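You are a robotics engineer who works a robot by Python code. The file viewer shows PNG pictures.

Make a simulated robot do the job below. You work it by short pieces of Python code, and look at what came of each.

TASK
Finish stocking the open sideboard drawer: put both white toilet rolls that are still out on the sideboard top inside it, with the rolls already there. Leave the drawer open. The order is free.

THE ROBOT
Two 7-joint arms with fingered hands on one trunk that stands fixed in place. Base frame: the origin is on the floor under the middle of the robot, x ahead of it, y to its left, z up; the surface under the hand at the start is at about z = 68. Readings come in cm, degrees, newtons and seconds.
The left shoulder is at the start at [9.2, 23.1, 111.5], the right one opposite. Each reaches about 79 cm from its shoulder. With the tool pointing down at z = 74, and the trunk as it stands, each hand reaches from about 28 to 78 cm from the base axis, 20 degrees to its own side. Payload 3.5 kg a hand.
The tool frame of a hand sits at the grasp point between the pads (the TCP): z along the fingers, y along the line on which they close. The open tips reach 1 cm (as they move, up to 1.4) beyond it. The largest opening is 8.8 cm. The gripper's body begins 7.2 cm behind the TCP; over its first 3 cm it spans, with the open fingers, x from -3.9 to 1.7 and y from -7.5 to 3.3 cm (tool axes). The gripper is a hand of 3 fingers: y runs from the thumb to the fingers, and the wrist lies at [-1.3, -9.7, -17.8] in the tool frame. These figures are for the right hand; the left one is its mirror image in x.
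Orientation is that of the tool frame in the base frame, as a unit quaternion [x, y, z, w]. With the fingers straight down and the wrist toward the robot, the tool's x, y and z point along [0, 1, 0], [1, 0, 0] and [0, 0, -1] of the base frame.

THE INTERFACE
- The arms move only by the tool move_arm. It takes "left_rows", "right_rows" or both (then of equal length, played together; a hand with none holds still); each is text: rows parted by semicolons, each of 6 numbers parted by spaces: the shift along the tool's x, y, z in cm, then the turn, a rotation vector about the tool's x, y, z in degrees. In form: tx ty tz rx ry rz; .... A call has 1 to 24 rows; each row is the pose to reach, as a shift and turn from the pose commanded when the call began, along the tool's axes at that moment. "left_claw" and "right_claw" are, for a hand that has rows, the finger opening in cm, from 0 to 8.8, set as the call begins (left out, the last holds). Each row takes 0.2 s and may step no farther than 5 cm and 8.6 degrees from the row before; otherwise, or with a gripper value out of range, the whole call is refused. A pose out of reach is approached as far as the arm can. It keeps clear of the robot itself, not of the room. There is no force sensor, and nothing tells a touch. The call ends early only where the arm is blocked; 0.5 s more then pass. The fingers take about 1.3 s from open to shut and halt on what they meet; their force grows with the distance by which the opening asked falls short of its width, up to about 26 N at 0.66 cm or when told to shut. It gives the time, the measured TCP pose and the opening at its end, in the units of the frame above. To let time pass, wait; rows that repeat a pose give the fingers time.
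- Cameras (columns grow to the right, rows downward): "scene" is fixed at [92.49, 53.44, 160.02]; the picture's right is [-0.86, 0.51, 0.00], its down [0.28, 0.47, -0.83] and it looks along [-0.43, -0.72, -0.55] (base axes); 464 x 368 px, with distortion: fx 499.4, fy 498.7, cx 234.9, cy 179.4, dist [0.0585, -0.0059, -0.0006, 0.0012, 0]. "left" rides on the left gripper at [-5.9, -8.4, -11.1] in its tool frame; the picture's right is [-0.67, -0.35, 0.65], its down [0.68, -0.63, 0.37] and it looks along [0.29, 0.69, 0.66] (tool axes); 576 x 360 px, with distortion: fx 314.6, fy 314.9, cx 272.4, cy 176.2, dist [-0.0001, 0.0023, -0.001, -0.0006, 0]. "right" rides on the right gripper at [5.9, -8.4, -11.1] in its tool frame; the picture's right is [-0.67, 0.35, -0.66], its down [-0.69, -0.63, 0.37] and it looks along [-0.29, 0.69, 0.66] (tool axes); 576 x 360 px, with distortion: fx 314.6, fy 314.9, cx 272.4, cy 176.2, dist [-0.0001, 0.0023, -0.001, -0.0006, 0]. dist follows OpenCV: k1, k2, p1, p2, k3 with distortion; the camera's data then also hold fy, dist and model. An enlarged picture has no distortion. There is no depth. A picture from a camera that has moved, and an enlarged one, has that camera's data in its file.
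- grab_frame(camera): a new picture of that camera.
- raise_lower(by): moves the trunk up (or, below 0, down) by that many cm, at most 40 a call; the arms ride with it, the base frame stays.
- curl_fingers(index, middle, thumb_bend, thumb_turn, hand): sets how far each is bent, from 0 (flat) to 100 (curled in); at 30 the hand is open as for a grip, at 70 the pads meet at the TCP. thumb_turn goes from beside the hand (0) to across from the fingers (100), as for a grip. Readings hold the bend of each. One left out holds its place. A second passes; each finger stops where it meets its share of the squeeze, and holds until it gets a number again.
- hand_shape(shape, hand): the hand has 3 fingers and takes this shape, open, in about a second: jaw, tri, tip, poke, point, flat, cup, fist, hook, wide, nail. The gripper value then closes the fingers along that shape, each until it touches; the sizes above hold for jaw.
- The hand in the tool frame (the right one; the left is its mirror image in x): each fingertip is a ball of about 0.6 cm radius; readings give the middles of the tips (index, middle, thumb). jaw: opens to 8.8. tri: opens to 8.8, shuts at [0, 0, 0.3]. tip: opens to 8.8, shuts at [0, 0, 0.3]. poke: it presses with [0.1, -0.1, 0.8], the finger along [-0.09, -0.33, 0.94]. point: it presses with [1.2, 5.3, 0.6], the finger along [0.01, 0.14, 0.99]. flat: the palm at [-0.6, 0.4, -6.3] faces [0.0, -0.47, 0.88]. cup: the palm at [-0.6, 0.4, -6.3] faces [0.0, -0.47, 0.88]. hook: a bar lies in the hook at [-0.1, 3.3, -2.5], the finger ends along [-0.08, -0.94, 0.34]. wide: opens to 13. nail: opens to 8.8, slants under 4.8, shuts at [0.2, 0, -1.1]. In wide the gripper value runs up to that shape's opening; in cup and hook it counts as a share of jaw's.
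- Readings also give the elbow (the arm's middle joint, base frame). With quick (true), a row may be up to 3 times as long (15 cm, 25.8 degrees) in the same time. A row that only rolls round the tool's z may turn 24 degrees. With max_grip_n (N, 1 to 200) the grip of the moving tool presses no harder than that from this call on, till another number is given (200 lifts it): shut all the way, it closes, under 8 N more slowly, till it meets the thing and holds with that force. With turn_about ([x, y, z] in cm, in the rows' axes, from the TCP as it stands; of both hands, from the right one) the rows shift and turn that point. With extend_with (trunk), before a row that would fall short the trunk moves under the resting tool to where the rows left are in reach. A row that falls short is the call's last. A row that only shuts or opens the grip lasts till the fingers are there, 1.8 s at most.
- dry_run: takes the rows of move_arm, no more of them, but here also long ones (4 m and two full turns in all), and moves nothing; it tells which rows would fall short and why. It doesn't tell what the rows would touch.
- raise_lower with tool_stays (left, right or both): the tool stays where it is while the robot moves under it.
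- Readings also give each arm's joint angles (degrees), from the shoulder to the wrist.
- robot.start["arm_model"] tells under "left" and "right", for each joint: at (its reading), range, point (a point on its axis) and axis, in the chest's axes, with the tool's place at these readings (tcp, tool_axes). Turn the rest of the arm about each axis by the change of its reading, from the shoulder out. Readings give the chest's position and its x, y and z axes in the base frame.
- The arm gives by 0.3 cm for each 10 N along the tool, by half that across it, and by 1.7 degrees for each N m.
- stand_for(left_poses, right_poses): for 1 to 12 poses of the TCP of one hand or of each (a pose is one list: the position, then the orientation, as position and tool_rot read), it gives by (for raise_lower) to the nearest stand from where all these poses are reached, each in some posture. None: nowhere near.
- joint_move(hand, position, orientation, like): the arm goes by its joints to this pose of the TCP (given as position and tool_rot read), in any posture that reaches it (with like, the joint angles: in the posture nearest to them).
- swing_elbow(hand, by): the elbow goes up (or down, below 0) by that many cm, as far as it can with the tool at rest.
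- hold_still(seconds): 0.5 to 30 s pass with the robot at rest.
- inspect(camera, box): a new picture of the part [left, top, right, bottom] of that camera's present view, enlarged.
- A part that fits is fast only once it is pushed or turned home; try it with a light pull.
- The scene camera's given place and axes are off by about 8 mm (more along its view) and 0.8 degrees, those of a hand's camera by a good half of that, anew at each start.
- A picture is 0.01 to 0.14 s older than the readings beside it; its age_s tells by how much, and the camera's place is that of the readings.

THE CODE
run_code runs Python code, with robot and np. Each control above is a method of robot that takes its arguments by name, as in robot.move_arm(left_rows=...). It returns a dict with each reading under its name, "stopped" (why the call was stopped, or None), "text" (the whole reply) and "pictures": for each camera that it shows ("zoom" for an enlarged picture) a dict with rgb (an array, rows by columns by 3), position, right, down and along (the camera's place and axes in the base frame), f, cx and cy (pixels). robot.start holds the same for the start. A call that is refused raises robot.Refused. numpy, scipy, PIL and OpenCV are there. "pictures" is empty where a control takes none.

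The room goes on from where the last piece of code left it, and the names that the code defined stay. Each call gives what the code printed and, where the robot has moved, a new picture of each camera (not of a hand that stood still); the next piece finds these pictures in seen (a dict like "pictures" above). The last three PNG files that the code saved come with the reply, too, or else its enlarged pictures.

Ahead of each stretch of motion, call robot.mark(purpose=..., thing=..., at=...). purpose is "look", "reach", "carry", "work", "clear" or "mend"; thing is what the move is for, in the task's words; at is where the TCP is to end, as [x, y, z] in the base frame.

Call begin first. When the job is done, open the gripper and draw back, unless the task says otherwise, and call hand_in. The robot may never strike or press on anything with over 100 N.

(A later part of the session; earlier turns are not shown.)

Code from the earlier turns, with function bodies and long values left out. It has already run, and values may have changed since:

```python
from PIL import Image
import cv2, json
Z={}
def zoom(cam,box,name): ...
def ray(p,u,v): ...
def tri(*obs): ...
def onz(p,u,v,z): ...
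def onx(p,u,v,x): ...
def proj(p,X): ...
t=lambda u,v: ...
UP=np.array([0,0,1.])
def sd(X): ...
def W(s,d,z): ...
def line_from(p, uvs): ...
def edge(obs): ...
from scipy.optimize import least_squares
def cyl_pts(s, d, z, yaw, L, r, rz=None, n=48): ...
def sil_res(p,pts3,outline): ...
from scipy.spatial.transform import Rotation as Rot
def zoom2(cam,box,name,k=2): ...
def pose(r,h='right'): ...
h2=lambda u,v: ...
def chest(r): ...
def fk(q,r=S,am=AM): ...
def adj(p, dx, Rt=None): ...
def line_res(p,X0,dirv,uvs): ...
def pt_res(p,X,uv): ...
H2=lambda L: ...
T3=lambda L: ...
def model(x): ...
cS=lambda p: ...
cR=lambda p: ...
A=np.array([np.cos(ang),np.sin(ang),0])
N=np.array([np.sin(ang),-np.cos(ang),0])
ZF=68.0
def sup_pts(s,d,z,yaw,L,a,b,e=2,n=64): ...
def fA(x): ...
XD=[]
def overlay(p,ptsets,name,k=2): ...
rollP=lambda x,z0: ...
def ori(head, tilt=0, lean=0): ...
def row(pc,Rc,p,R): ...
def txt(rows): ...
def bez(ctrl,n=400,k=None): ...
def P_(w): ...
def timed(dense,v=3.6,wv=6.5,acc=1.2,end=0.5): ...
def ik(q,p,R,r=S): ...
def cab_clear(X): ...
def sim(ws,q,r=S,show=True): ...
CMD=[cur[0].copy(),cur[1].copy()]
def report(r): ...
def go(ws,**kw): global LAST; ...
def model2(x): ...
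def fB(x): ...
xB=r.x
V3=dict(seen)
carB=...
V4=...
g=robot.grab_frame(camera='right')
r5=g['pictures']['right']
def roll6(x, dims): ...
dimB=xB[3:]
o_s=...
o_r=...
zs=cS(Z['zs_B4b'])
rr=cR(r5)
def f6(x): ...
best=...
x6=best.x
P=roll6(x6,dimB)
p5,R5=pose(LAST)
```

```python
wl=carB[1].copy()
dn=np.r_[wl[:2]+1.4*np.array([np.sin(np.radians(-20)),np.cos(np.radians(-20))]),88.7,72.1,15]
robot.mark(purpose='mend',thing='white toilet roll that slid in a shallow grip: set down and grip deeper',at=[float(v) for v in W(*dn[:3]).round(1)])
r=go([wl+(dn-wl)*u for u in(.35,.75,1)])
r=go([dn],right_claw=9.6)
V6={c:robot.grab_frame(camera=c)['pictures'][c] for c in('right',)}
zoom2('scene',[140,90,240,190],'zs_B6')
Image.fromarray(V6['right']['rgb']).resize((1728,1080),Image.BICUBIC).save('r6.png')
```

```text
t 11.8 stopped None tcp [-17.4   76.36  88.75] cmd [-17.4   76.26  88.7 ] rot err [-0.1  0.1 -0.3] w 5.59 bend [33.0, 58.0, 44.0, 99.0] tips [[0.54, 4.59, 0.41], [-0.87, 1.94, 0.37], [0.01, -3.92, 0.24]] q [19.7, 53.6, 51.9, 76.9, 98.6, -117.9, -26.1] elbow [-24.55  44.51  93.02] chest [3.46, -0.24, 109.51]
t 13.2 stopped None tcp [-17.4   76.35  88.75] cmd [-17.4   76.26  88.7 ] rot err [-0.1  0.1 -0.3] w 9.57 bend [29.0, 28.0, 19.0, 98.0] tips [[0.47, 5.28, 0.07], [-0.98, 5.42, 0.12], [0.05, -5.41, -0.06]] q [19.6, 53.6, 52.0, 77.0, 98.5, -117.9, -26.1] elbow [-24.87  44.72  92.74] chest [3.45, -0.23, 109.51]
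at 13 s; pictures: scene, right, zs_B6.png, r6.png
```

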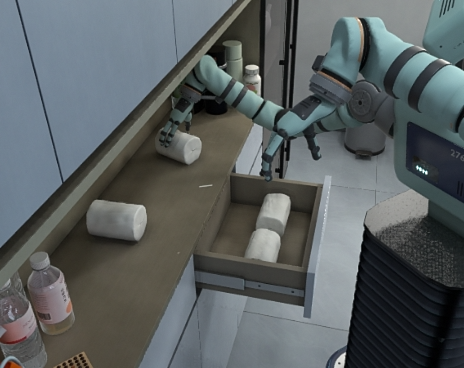

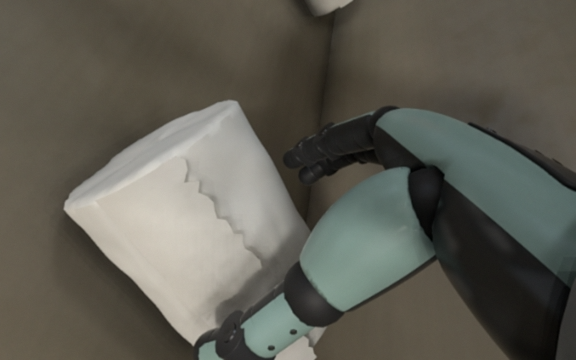

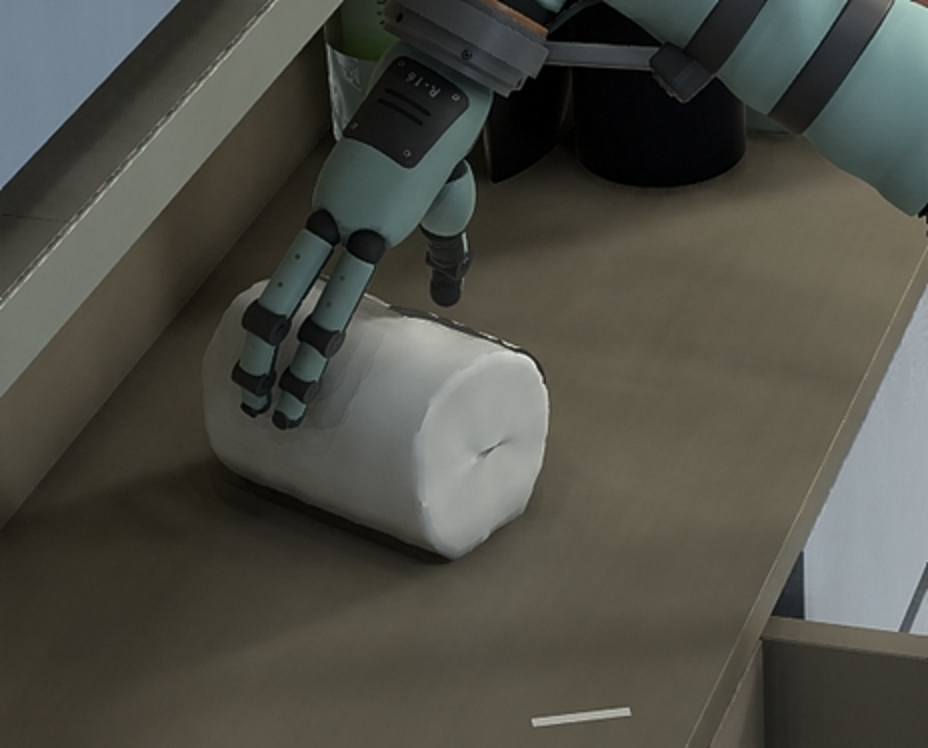

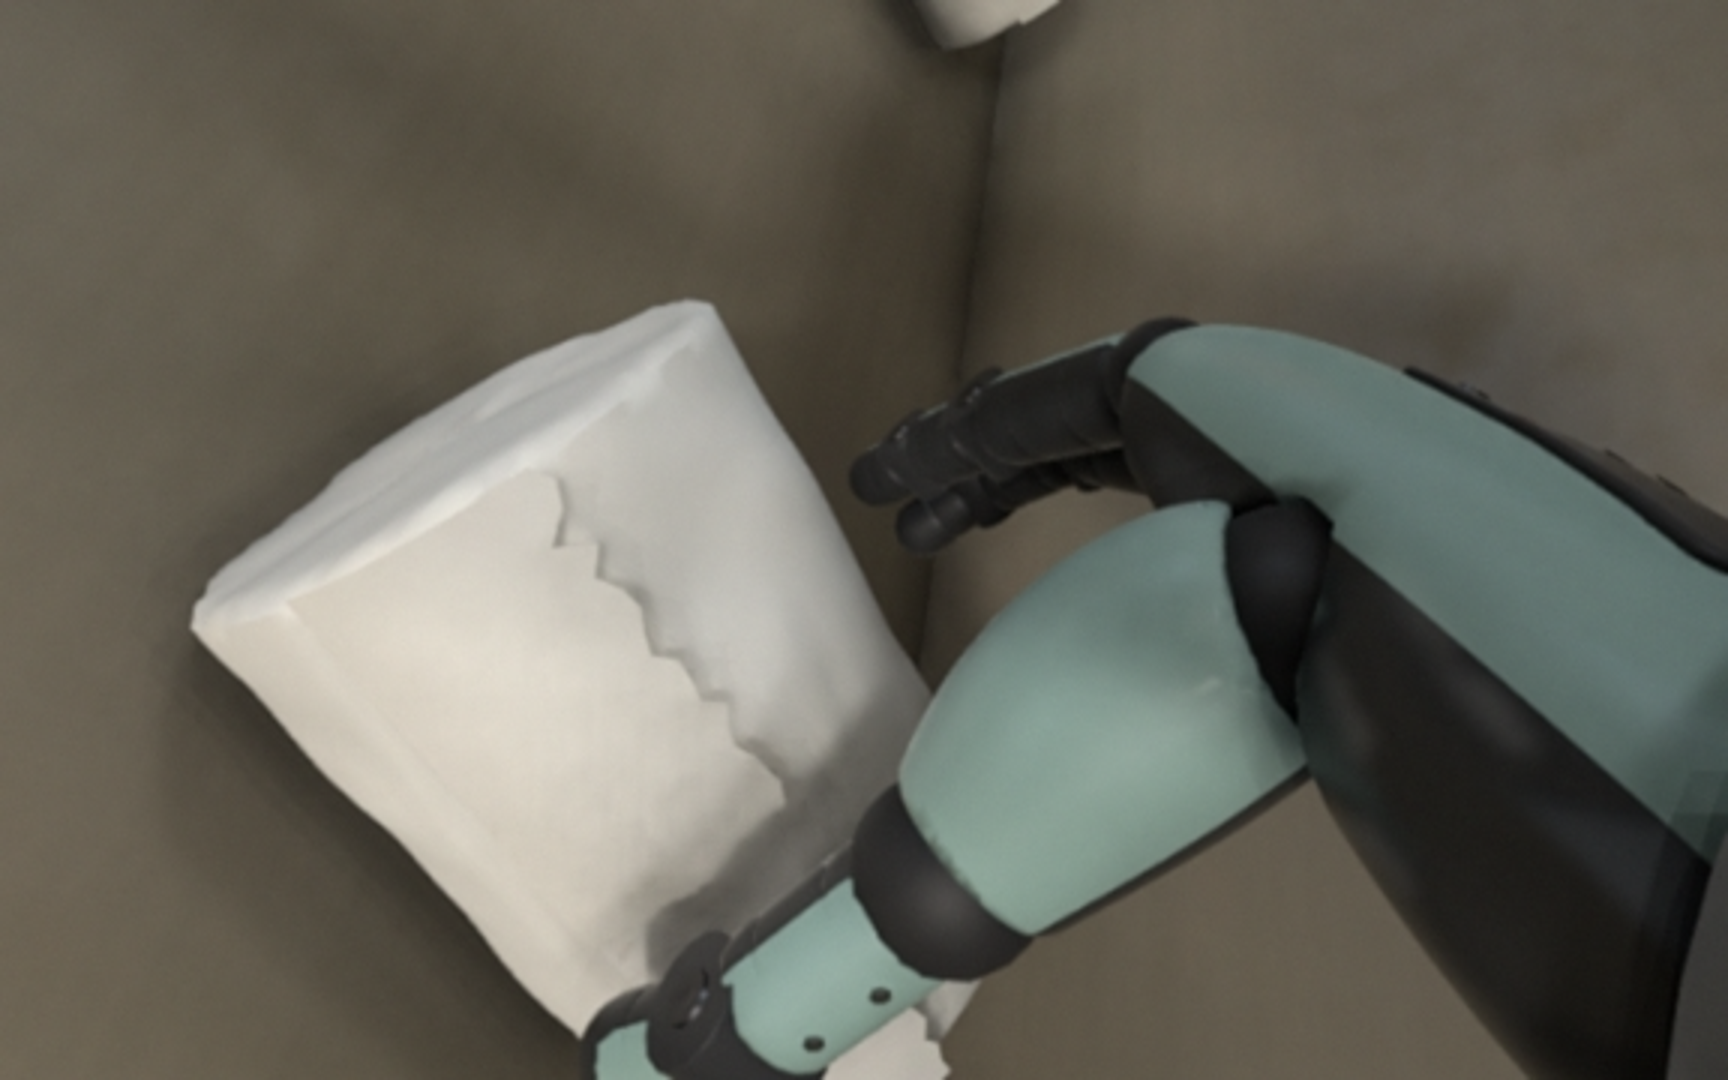

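```python
o_s=H2([(262,281),(235,298),(212,335),(204,370),(206,430),(222,462),(300,497),(400,538),(450,558),(490,535),(528,505),(545,455),(548,400),(540,365),(520,347),(450,322)])
o_r=T3([(712,306),(690,300),(600,332),(500,372),(400,430),(330,483),(215,580),(192,620),(255,692),(330,778),(410,852),(520,985),(580,1037),(755,385),(810,468),(975,990),(945,1040)])
zs=cS(Z['zs_B6']);rr=cR(V6['right'])
def f6(x): 
    P=roll6(x,dimB);return np.r_[sil_res(zs,P,o_s),sil_res(rr,P,o_r)]
r=least_squares(f6,[-17,76,86,-20,0,0]);x6=r.x;print(x6.round(2),r.fun.std())
P=roll6(x6,dimB);overlay(rr,[P],'o2',3);overlay(zs,[P],'o3')
```

```text
[-17.81  76.32  85.83 -22.3    0.27   5.15] 0.1013180678499636
at 13 s; pictures: o2.png, o3.png
```

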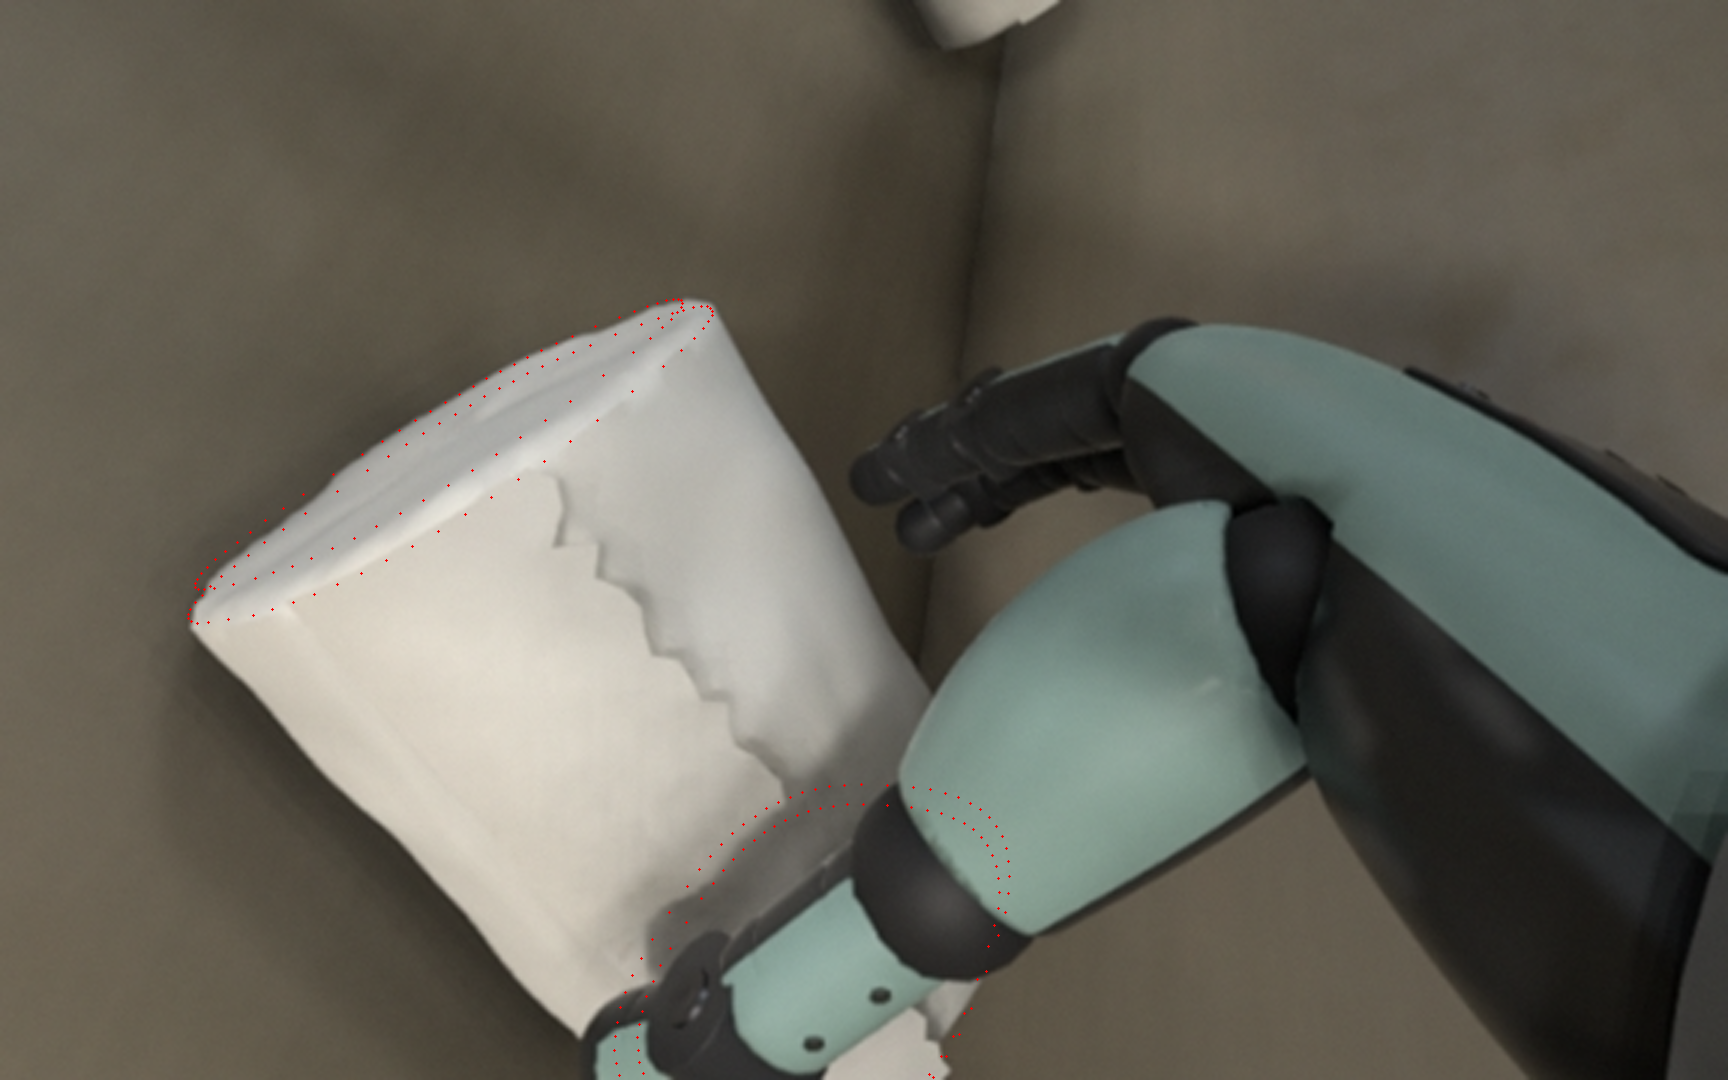

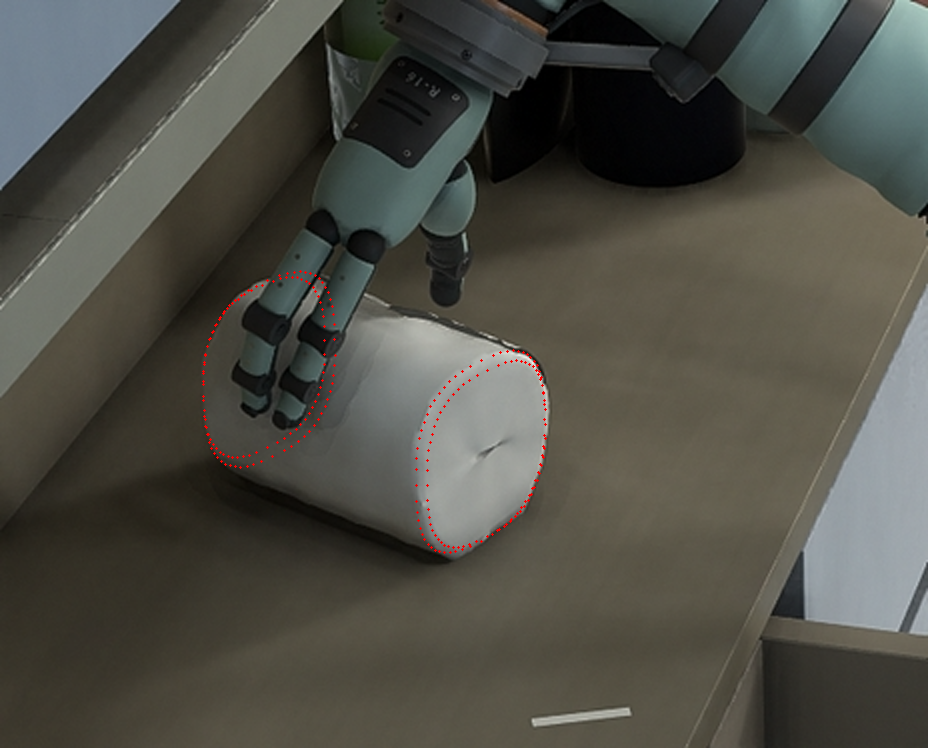

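```python
yb=np.radians(-21.8);axB=np.array([np.sin(yb),np.cos(yb)])
gB=np.r_[x6[:2]-0.3*axB-[0,.1],86.4,68.2,15]
robot.mark(purpose='mend',thing='white toilet roll: grip deeper, at its widest part',at=[float(v) for v in W(*gB[:3]).round(1)])
r=go([dn+(gB-dn)*np.array([a,a,b,a,a]) for a,b in((.5,.3),(.9,.75),(1,1))])
r=robot.curl_fingers(index=43,middle=43,thumb_bend=43,hand='right');LAST=r;report(r)
V7={c:robot.grab_frame(camera=c)['pictures'][c] for c in('right',)}
zoom2('scene',[140,90,240,190],'zs_B7')
Image.fromarray(V7['right']['rgb']).resize((1728,1080),Image.BICUBIC).save('r7.png')
```

```text
t 14.1 stopped None tcp [-17.74  76.15  86.39] cmd [-17.7   75.94  86.4 ] rot err [ 0.1 -0.3 -0.2] w 9.59 bend [29.0, 28.0, 18.0, 98.0] tips [[0.47, 5.28, 0.07], [-0.98, 5.42, 0.12], [0.05, -5.41, -0.06]] q [17.9, 49.9, 52.7, 79.6, 92.9, -113.6, -26.5] elbow [-24.49  43.36  91.14] chest [3.45, -0.23, 109.51]
t 15.3 stopped None tcp [-17.75  76.16  86.42] cmd [-17.7   75.94  86.4 ] rot err [ 0.1 -0.3 -0.2] w 6.36 bend [41.0, 41.0, 41.0, 97.0] tips [[0.43, 3.76, 0.28], [-0.99, 3.77, 0.27], [0.28, -4.06, 0.27]] q [17.9, 50.0, 52.7, 79.6, 92.9, -113.6, -26.5] elbow [-24.33  43.32  91.29] chest [3.45, -0.23, 109.51]
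at 15 s; pictures: scene, right, zs_B7.png, r7.png
```

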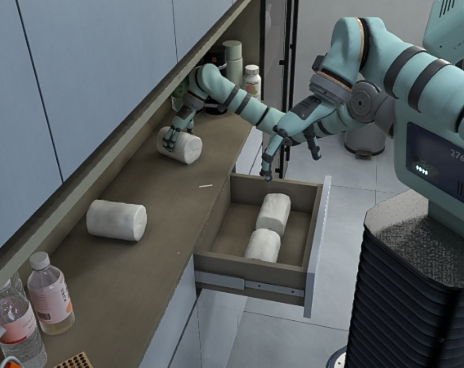

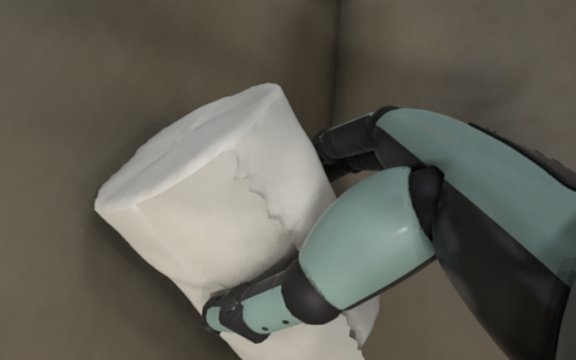

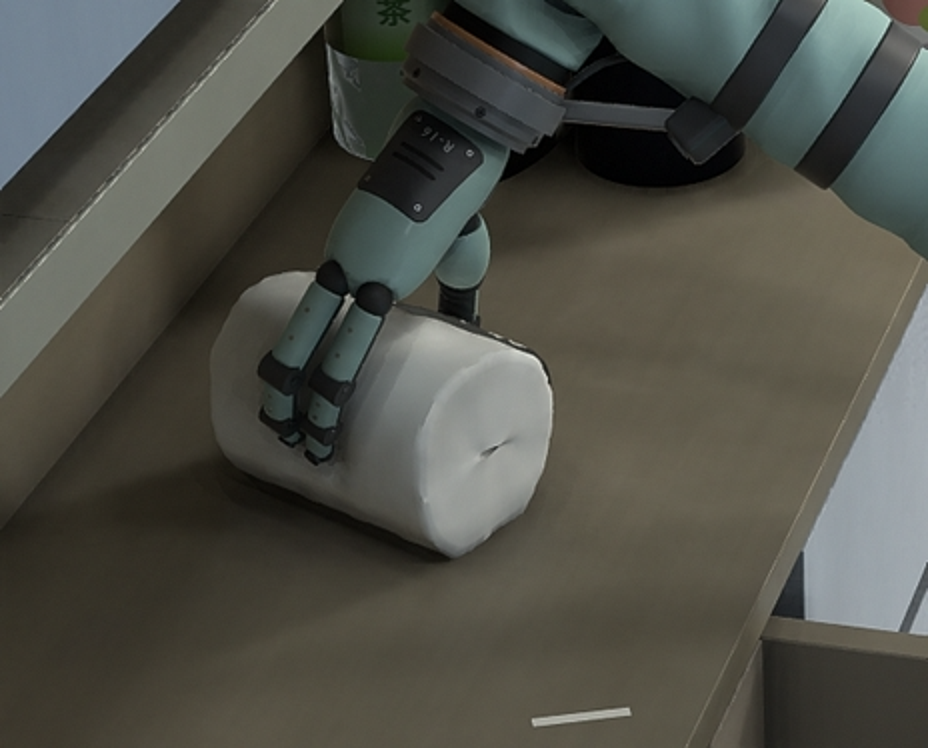

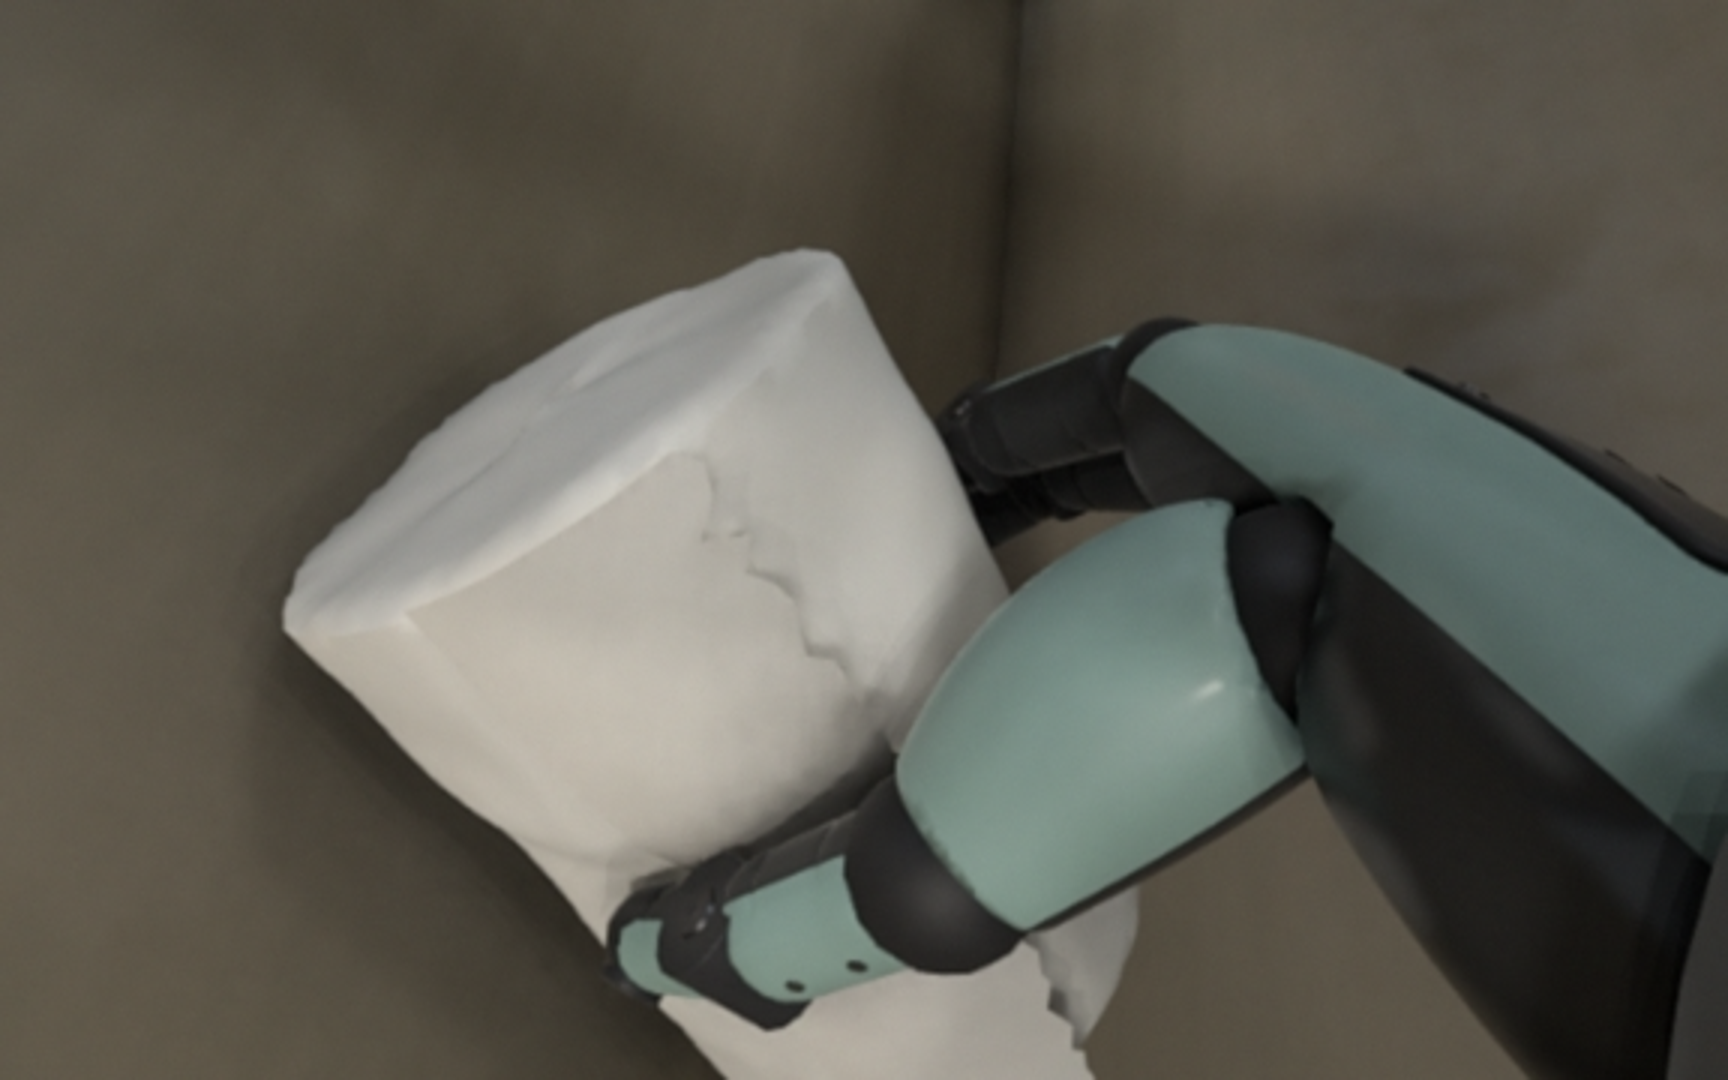

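```python
def mask(p):
    g=cv2.GaussianBlur(p['rgb'].astype(float),(5,5),0)
    m=(g.min(2)>125)&(g[...,0]>=g[...,1]-4);m[:50]=0;m[:,400:]=0
    return m
def iou(a,b): a,b=mask(a),mask(b);return (a&b).sum()/(a|b).sum()
def rpic(r): return r['pictures']['right'] if 'right' in r['pictures'] else robot.grab_frame(camera='right')['pictures']['right']
slotB=np.array([-8.0,54.4,72.5,0,15])
carB=timed(bez([gB,gB+[0,0,4.2,0,0],[-13,68,90.3,46,15],[-3,54,90,0,15],[-3,52.8,85.5,0,15],[-7.3,53.2,80.5,0,15]]),acc=1.0,wv=6.0)
print(carB.round(1))
dr=robot.dry_run(right_rows=txt([row(*CMD,*P_(w)) for w in carB]))['text'];print(dr)
if 'every row' in dr:
    robot.mark(purpose='carry',thing='white toilet roll, into the open drawer',at=[float(v) for v in W(*slotB[:3]).round(1)])
    r=go(carB[:2]);k=iou(V7['right'],rpic(r));print('iou',k)
    if k>0.85:
        r=go(carB[2:]);print('iou',iou(V7['right'],rpic(r)))
        zoom2('scene',[185,130,315,270],'zs_B8')
    else: zoom2('scene',[140,90,240,190],'zs_B8')
```

```text
[[-17.7  75.9  87.3  68.   15. ]
 [-17.2  75.1  89.   65.8  15. ]
 [-16.2  73.4  90.   61.   15. ]
 [-15.   71.5  90.3  55.3  15. ]
 [-13.7  69.5  90.4  49.6  15. ]
 [-12.5  67.6  90.3  43.9  15. ]
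 [-11.3  65.8  90.3  38.2  15. ]
 [-10.   64.   90.2  32.4  15. ]
 [ -8.8  62.2  90.1  26.7  15. ]
 [ -7.6  60.4  89.9  21.   15. ]
 [ -6.3  58.5  89.7  15.3  15. ]
 [ -5.1  56.7  89.2   9.5  15. ]
 [ -3.9  54.6  88.    3.8  15. ]
 [ -4.   53.3  85.4   0.5  15. ]
 [ -5.2  53.1  83.2   0.1  15. ]
 [ -6.3  53.1  81.7   0.   15. ]
 [ -7.   53.2  80.9   0.   15. ]
 [ -7.3  53.2  80.5   0.   15. ]]
every row is in reach
right fingertips at the last pose, as now bent (base frame): [[35.4, -45.3, 80.1], [34.4, -46.4, 80.4], [29.7, -39.9, 80.2]]
t 16.3 stopped None tcp [-17.22  75.2   88.91] cmd [-17.19  75.09  88.99] rot err [-0.2 -0.1 -0.1] w 6.34 bend [42.0, 42.0, 41.0, 97.0] tips [[0.51, 3.75, 0.35], [-1.0, 3.65, 0.29], [0.32, -4.09, 0.17]] q [17.1, 51.1, 52.9, 84.5, 95.3, -116.7, -18.2] elbow [-25.27  43.33  91.73] chest [3.44, -0.22, 109.5]
iou 0.9230920922894893
t 20.3 stopped None tcp [-7.39 53.24 80.37] cmd [-7.3 53.2 80.5] rot err [-0.  -0.3 -0.3] w 6.35 bend [41.0, 42.0, 41.0, 97.0] tips [[0.48, 3.85, 0.32], [-0.89, 3.59, 0.32], [0.32, -4.09, 0.17]] q [-4.5, 73.3, -4.2, 140.6, 73.2, -129.6, 129.6] elbow [-32.63  42.07  99.56] chest [3.41, -0.23, 109.54]
iou 0.4785317748471575
at 20 s; pictures: scene, right, zs_B8.png
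```

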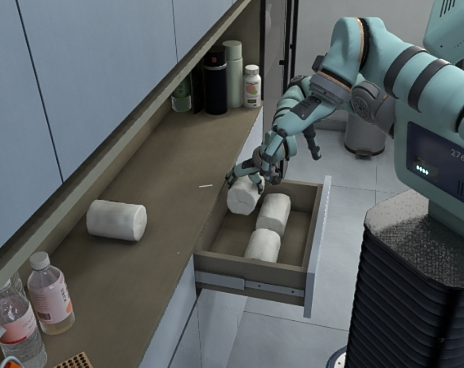

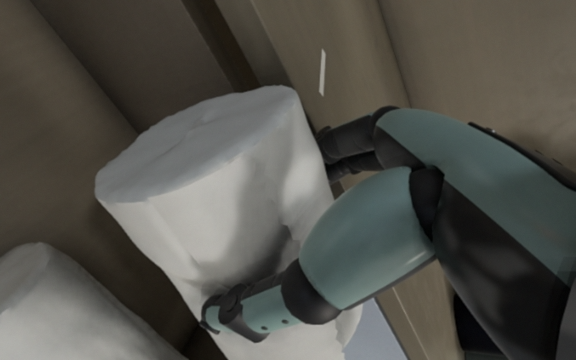

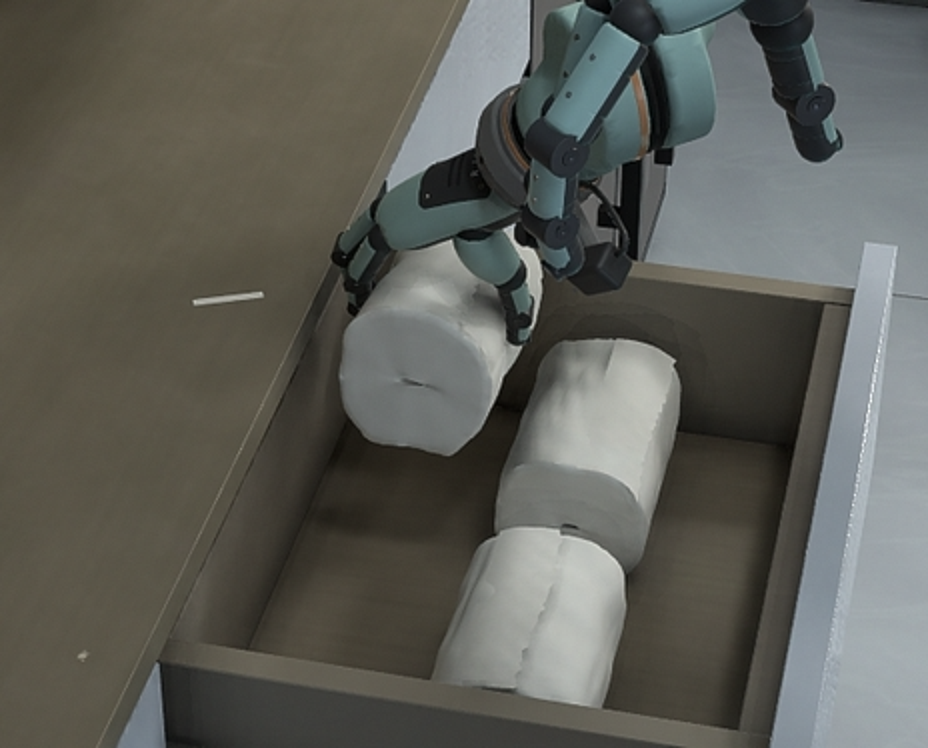

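```python
V8=dict(seen);zoom2('scene',[210,150,300,235],'zs_B8b')
Image.fromarray(V8['right']['rgb']).resize((1728,1080),Image.BICUBIC).save('r8.png')
o_s=H2([(345,335),(339,375),(344,410),(365,437),(405,448),(450,455),(478,435),(497,395),(515,358),(543,270),(535,245),(357,313),(385,278)])
o_r=T3([(880,260),(820,257),(700,280),(560,325),(440,392),(340,462),(293,520),(286,585),(380,700),(520,850),(690,1070),(1085,930),(1060,1010)])
zs=cS(Z['zs_B8']);rr=cR(V8['right'])
r=least_squares(f6,[-7.5,53,80,-90,0,0]);x6=r.x;print(x6.round(2),r.fun.std())
P=roll6(x6,dimB);p8,R8=pose(LAST);print('rel',sd(W(*x6[:3])-p8),'lowest',P[:,2].min(),'d',(P@N).min(),(P@N).max(),'s',(P@A).min(),(P@A).max())
overlay(rr,[P,rollP(XD[1],ZF),rollP(XD[0],ZF),[W(s_,60.3,68) for s_ in np.arange(-17,17,.5)],[W(s_,59.5,80.1) for s_ in np.arange(-17,17,.5)],[W(s_,59.5,82.1) for s_ in np.arange(-17,17,.5)]],'o2',3)
overlay(cS(Z['zs_B8b']),[P,np.array(LAST['right_fingertips'])@R8.T+p8],'o3')
```

```text
[ -7.42  53.21  79.65 -93.46  -4.69   4.59] 0.10235079889084545
rel [-0.03 -0.03 -0.72] lowest 75.26340565171994 d 49.02390482885605 57.395922600162464 s -13.68111262859248 -1.1670906754524182
at 20 s; pictures: r8.png, o2.png, o3.png
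```

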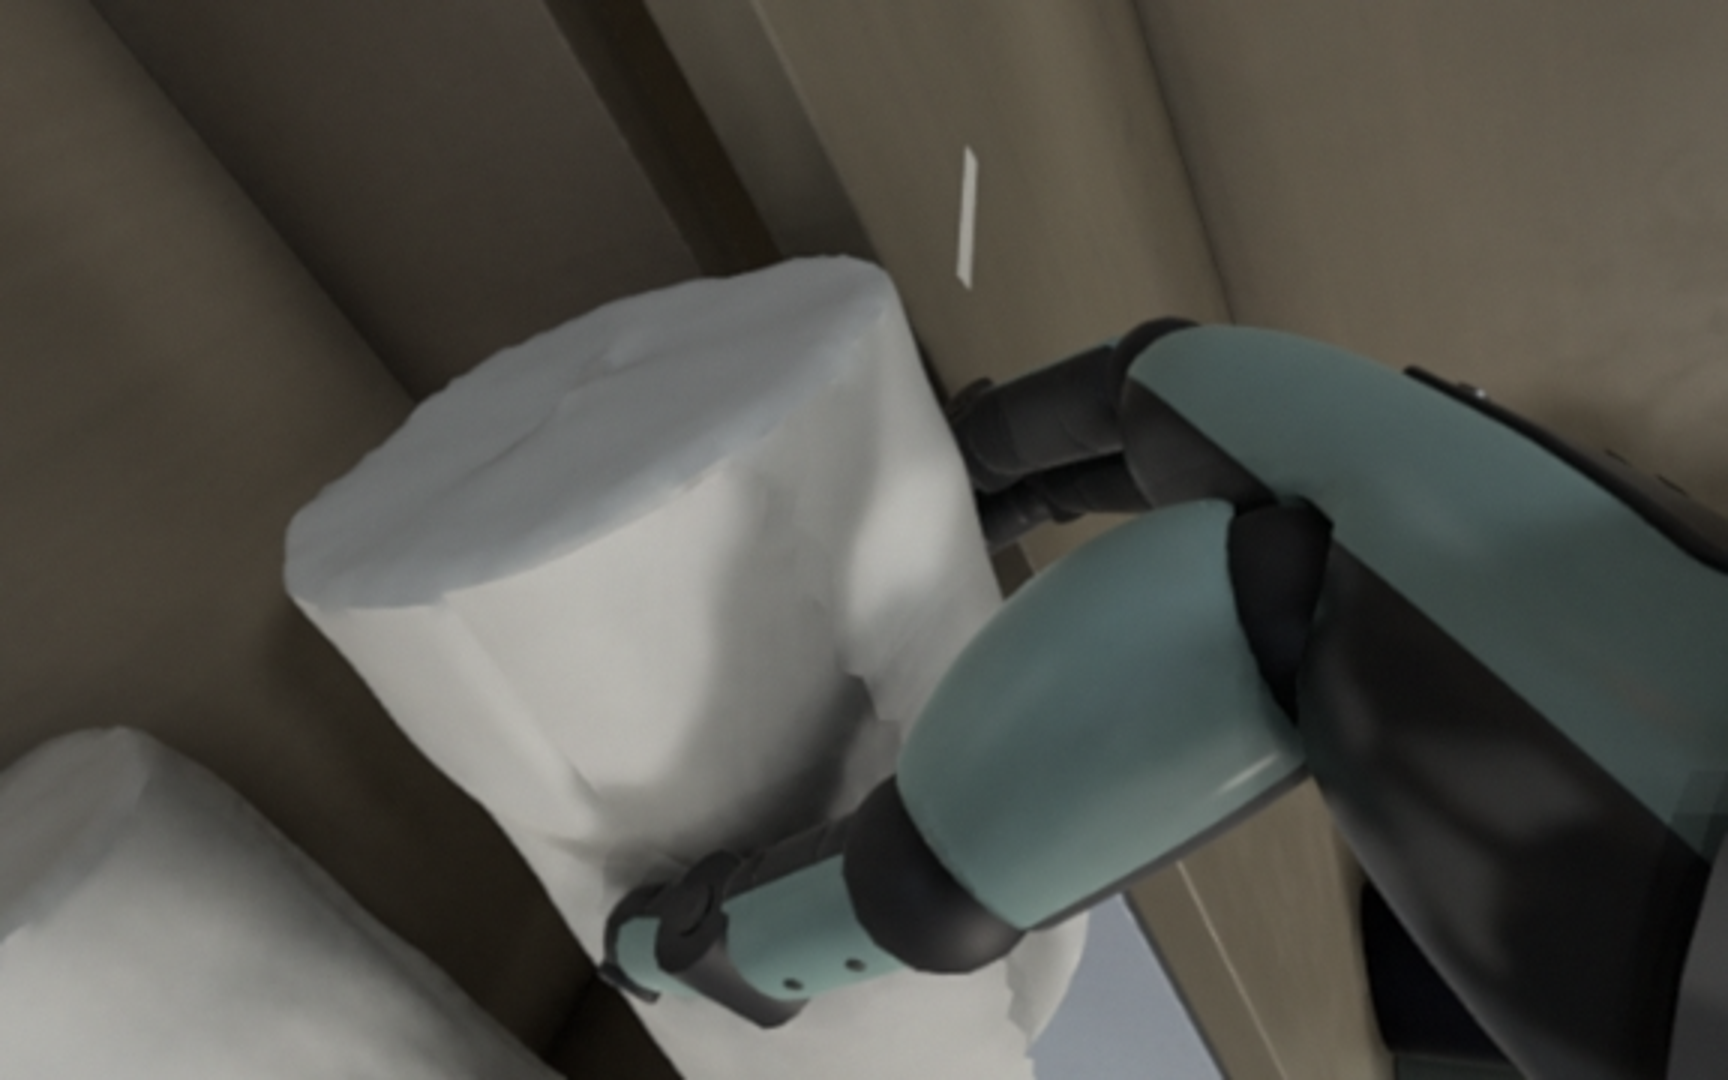

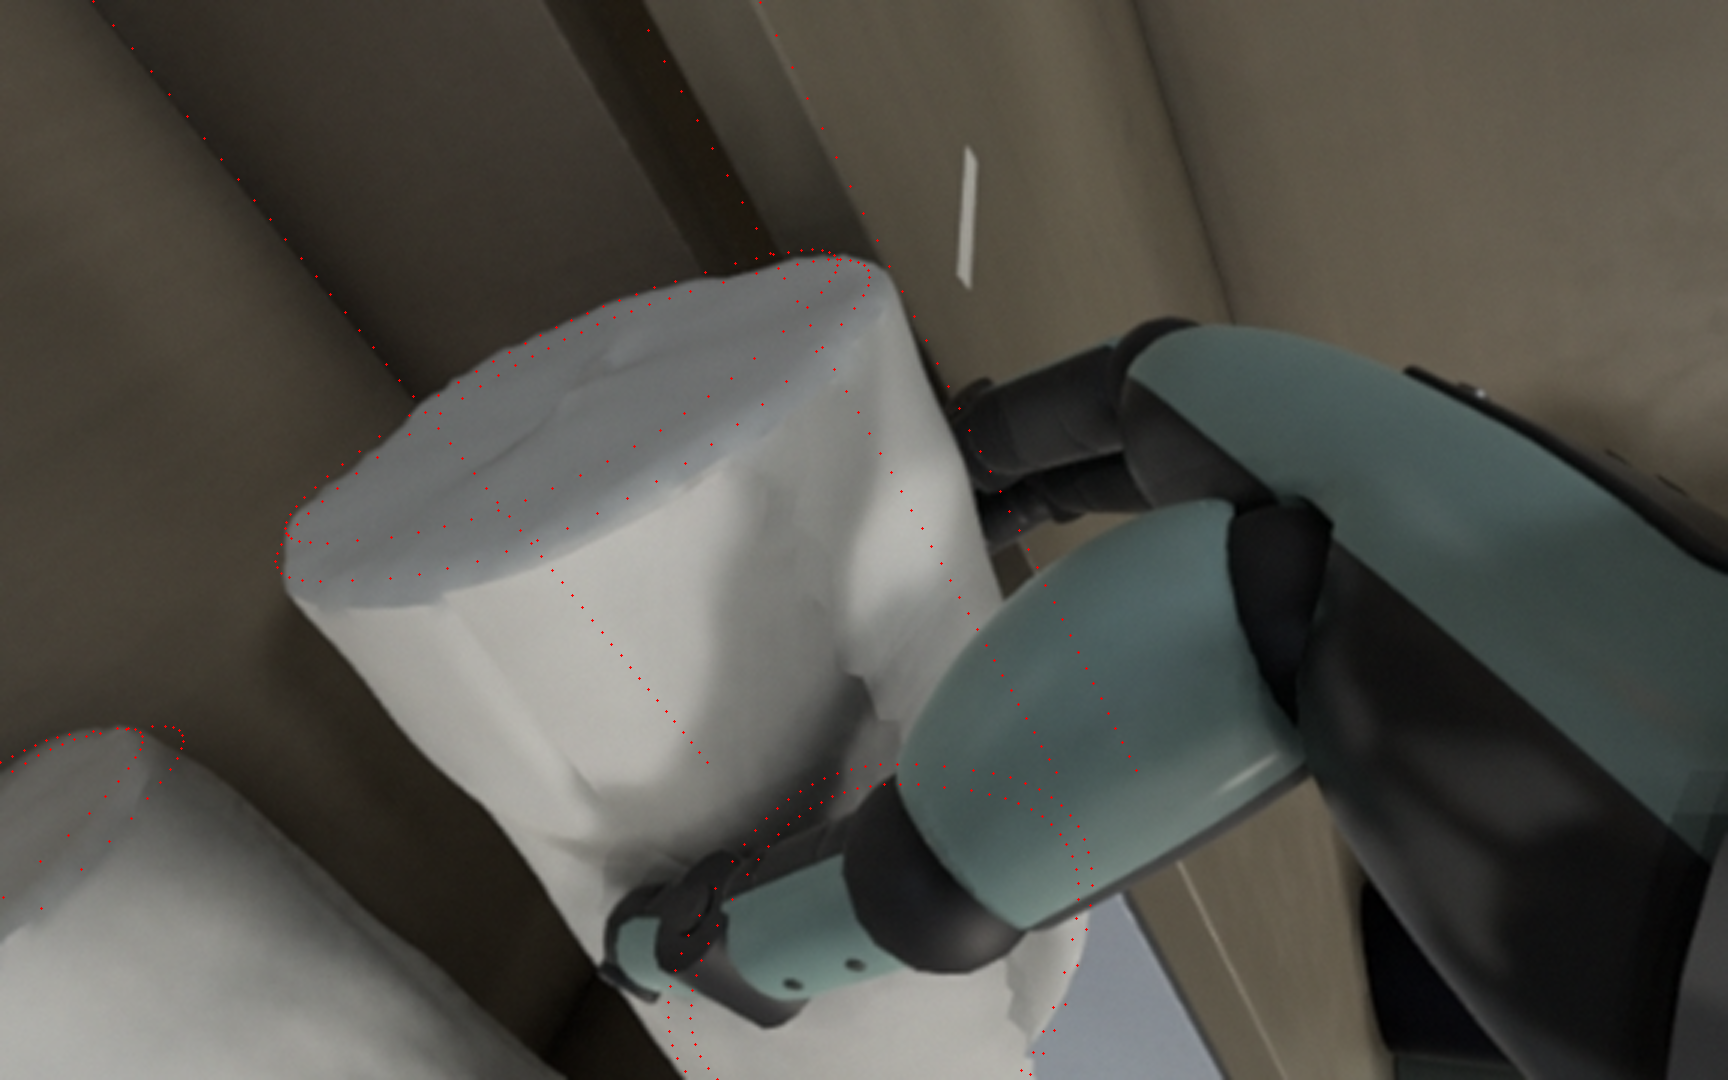

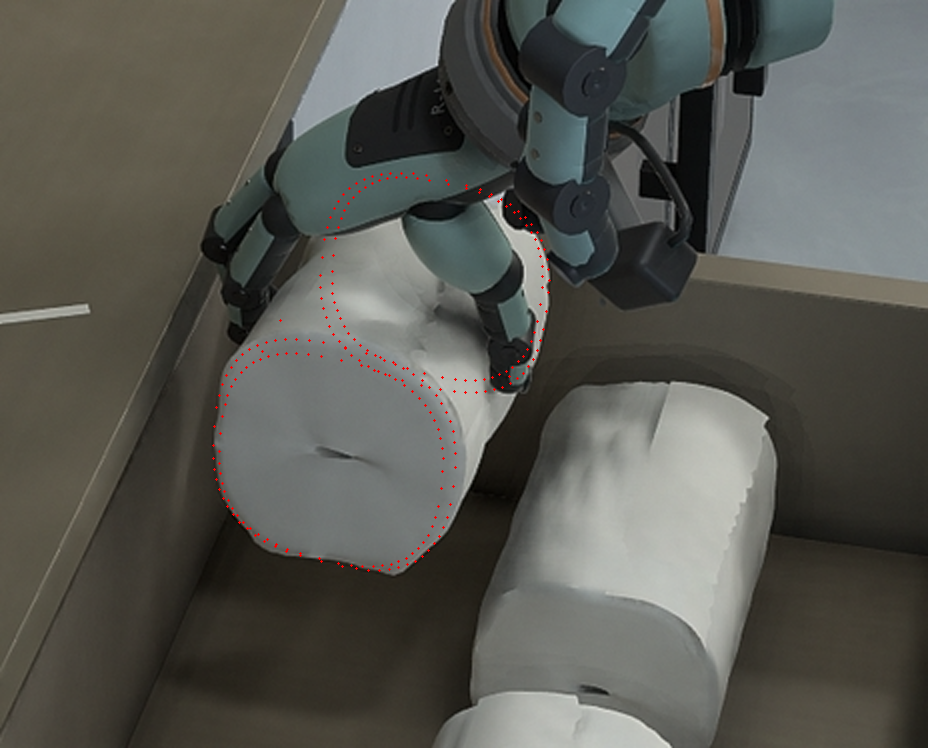

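```python
def ons(p,uv,s_):
    o,d=ray(p,*uv);return o+d*(s_-o@A)/(d@A)
zs=cS(Z['zs_B8b'])
for n,uv,s_ in [('mPIP',(202,246),-7.8),('iPIP',(220,295),-5.8),('mMCP',(266,168),-7.3),('iDIP',(228,330),-6.5),('thumbtip',(532,378),-7.15),('thumbIP',(535,335),-6.6),('stock back',(474,630),-2.7),('stock back far',(541,430),-13.5),('cam low',(640,310),1.5)]:
    X=ons(zs,h2(*uv),s_);print(n,sd(X),sd(X-p8))
```

```text
mPIP [-7.8  59.2  83.08] [-0.41  5.96  2.71]
iPIP [-5.8  58.09 82.72] [1.59 4.85 2.35]
mMCP [-7.3  56.93 86.64] [0.09 3.7  6.27]
iDIP [-6.5  58.05 80.93] [0.89 4.82 0.56]
thumbtip [-7.15 48.43 80.18] [ 0.24 -4.81 -0.19]
thumbIP [-6.6  48.26 82.21] [ 0.79 -4.98  1.84]
stock back [-2.7  49.25 73.46] [ 4.69 -3.99 -6.91]
stock back far [-13.5   49.29  73.53] [-6.11 -3.95 -6.84]
cam low [ 1.5  43.73 89.27] [ 8.89 -9.51  8.9 ]
at 20 s; pictures: none, as the robot has not moved
```

```python
down=[[-7.5,53.2,79.4,0.5,15.5],[-7.7,53.2,77.9,1.2,16.3],[-7.9,53.35,76.5,2,17],[-8,53.75,75.3,2.5,17.6],[-8,54.1,74.2,2.5,18],[-8,54.17,73.3,2.5,18],[-8,54.17,72.8,2.5,18],[-8,54.17,72.6,2.5,18]]
r=go(down)
V9={'right':rpic(r)}
zoom2('scene',[210,165,300,250],'zs_B9')
```

```text
t 22.1 stopped None tcp [-8.2  54.43 72.5 ] cmd [-8.   54.17 72.6 ] rot err [-0.1 -0.3  0.2] w 6.35 bend [41.0, 43.0, 41.0, 97.0] tips [[0.48, 3.85, 0.32], [-0.89, 3.59, 0.32], [0.32, -4.09, 0.17]] q [-3.3, 66.7, -16.9, 129.8, 51.5, -116.2, 118.8] elbow [-32.48  40.44  95.88] chest [3.4, -0.21, 109.54]
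at 22 s; pictures: scene, right, zs_B9.png
```

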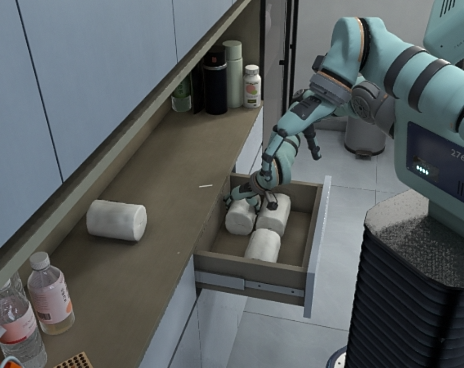

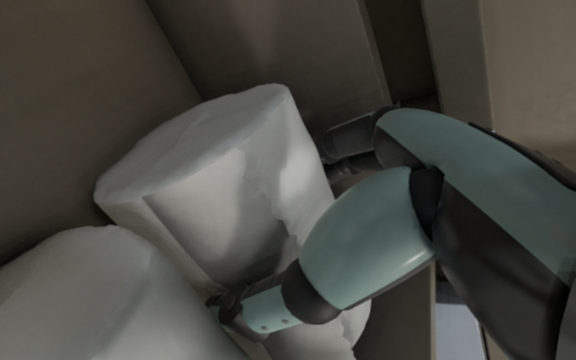

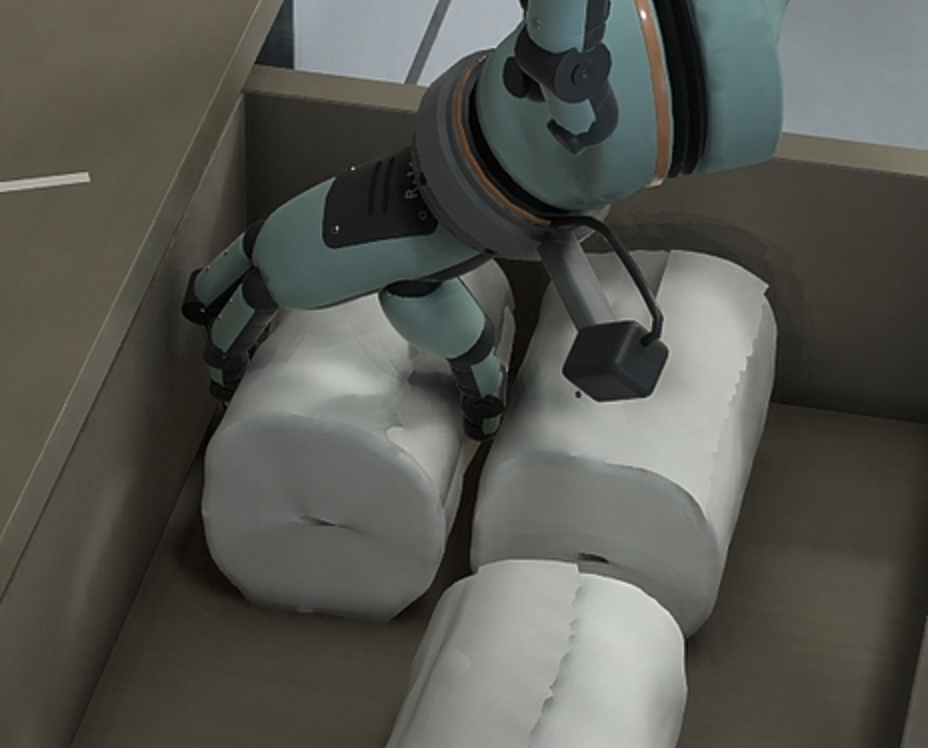

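```python
robot.mark(purpose='clear',thing='white toilet roll in the drawer: let go and draw up',at=[float(v) for v in W(-5,52,86).round(1)])
r=robot.curl_fingers(index=34,middle=36,thumb_bend=35,hand='right');LAST=r;report(r)
zoom2('scene',[210,165,300,250],'zs_B10')
zoom2('scene',[70,170,190,270],'zs_A10')
```

```text
t 22.9 stopped None tcp [-8.18 54.44 72.53] cmd [-8.   54.17 72.6 ] rot err [-0.2 -0.1  0.3] w 7.14 bend [38.0, 36.0, 37.0, 97.0] tips [[0.55, 4.13, 0.22], [-1.04, 4.38, 0.26], [0.31, -4.52, 0.21]] q [-3.3, 66.7, -16.9, 129.9, 51.6, -116.2, 118.9] elbow [-32.48  40.44  95.88] chest [3.41, -0.21, 109.54]
at 23 s; pictures: scene, right, zs_B10.png, zs_A10.png
```

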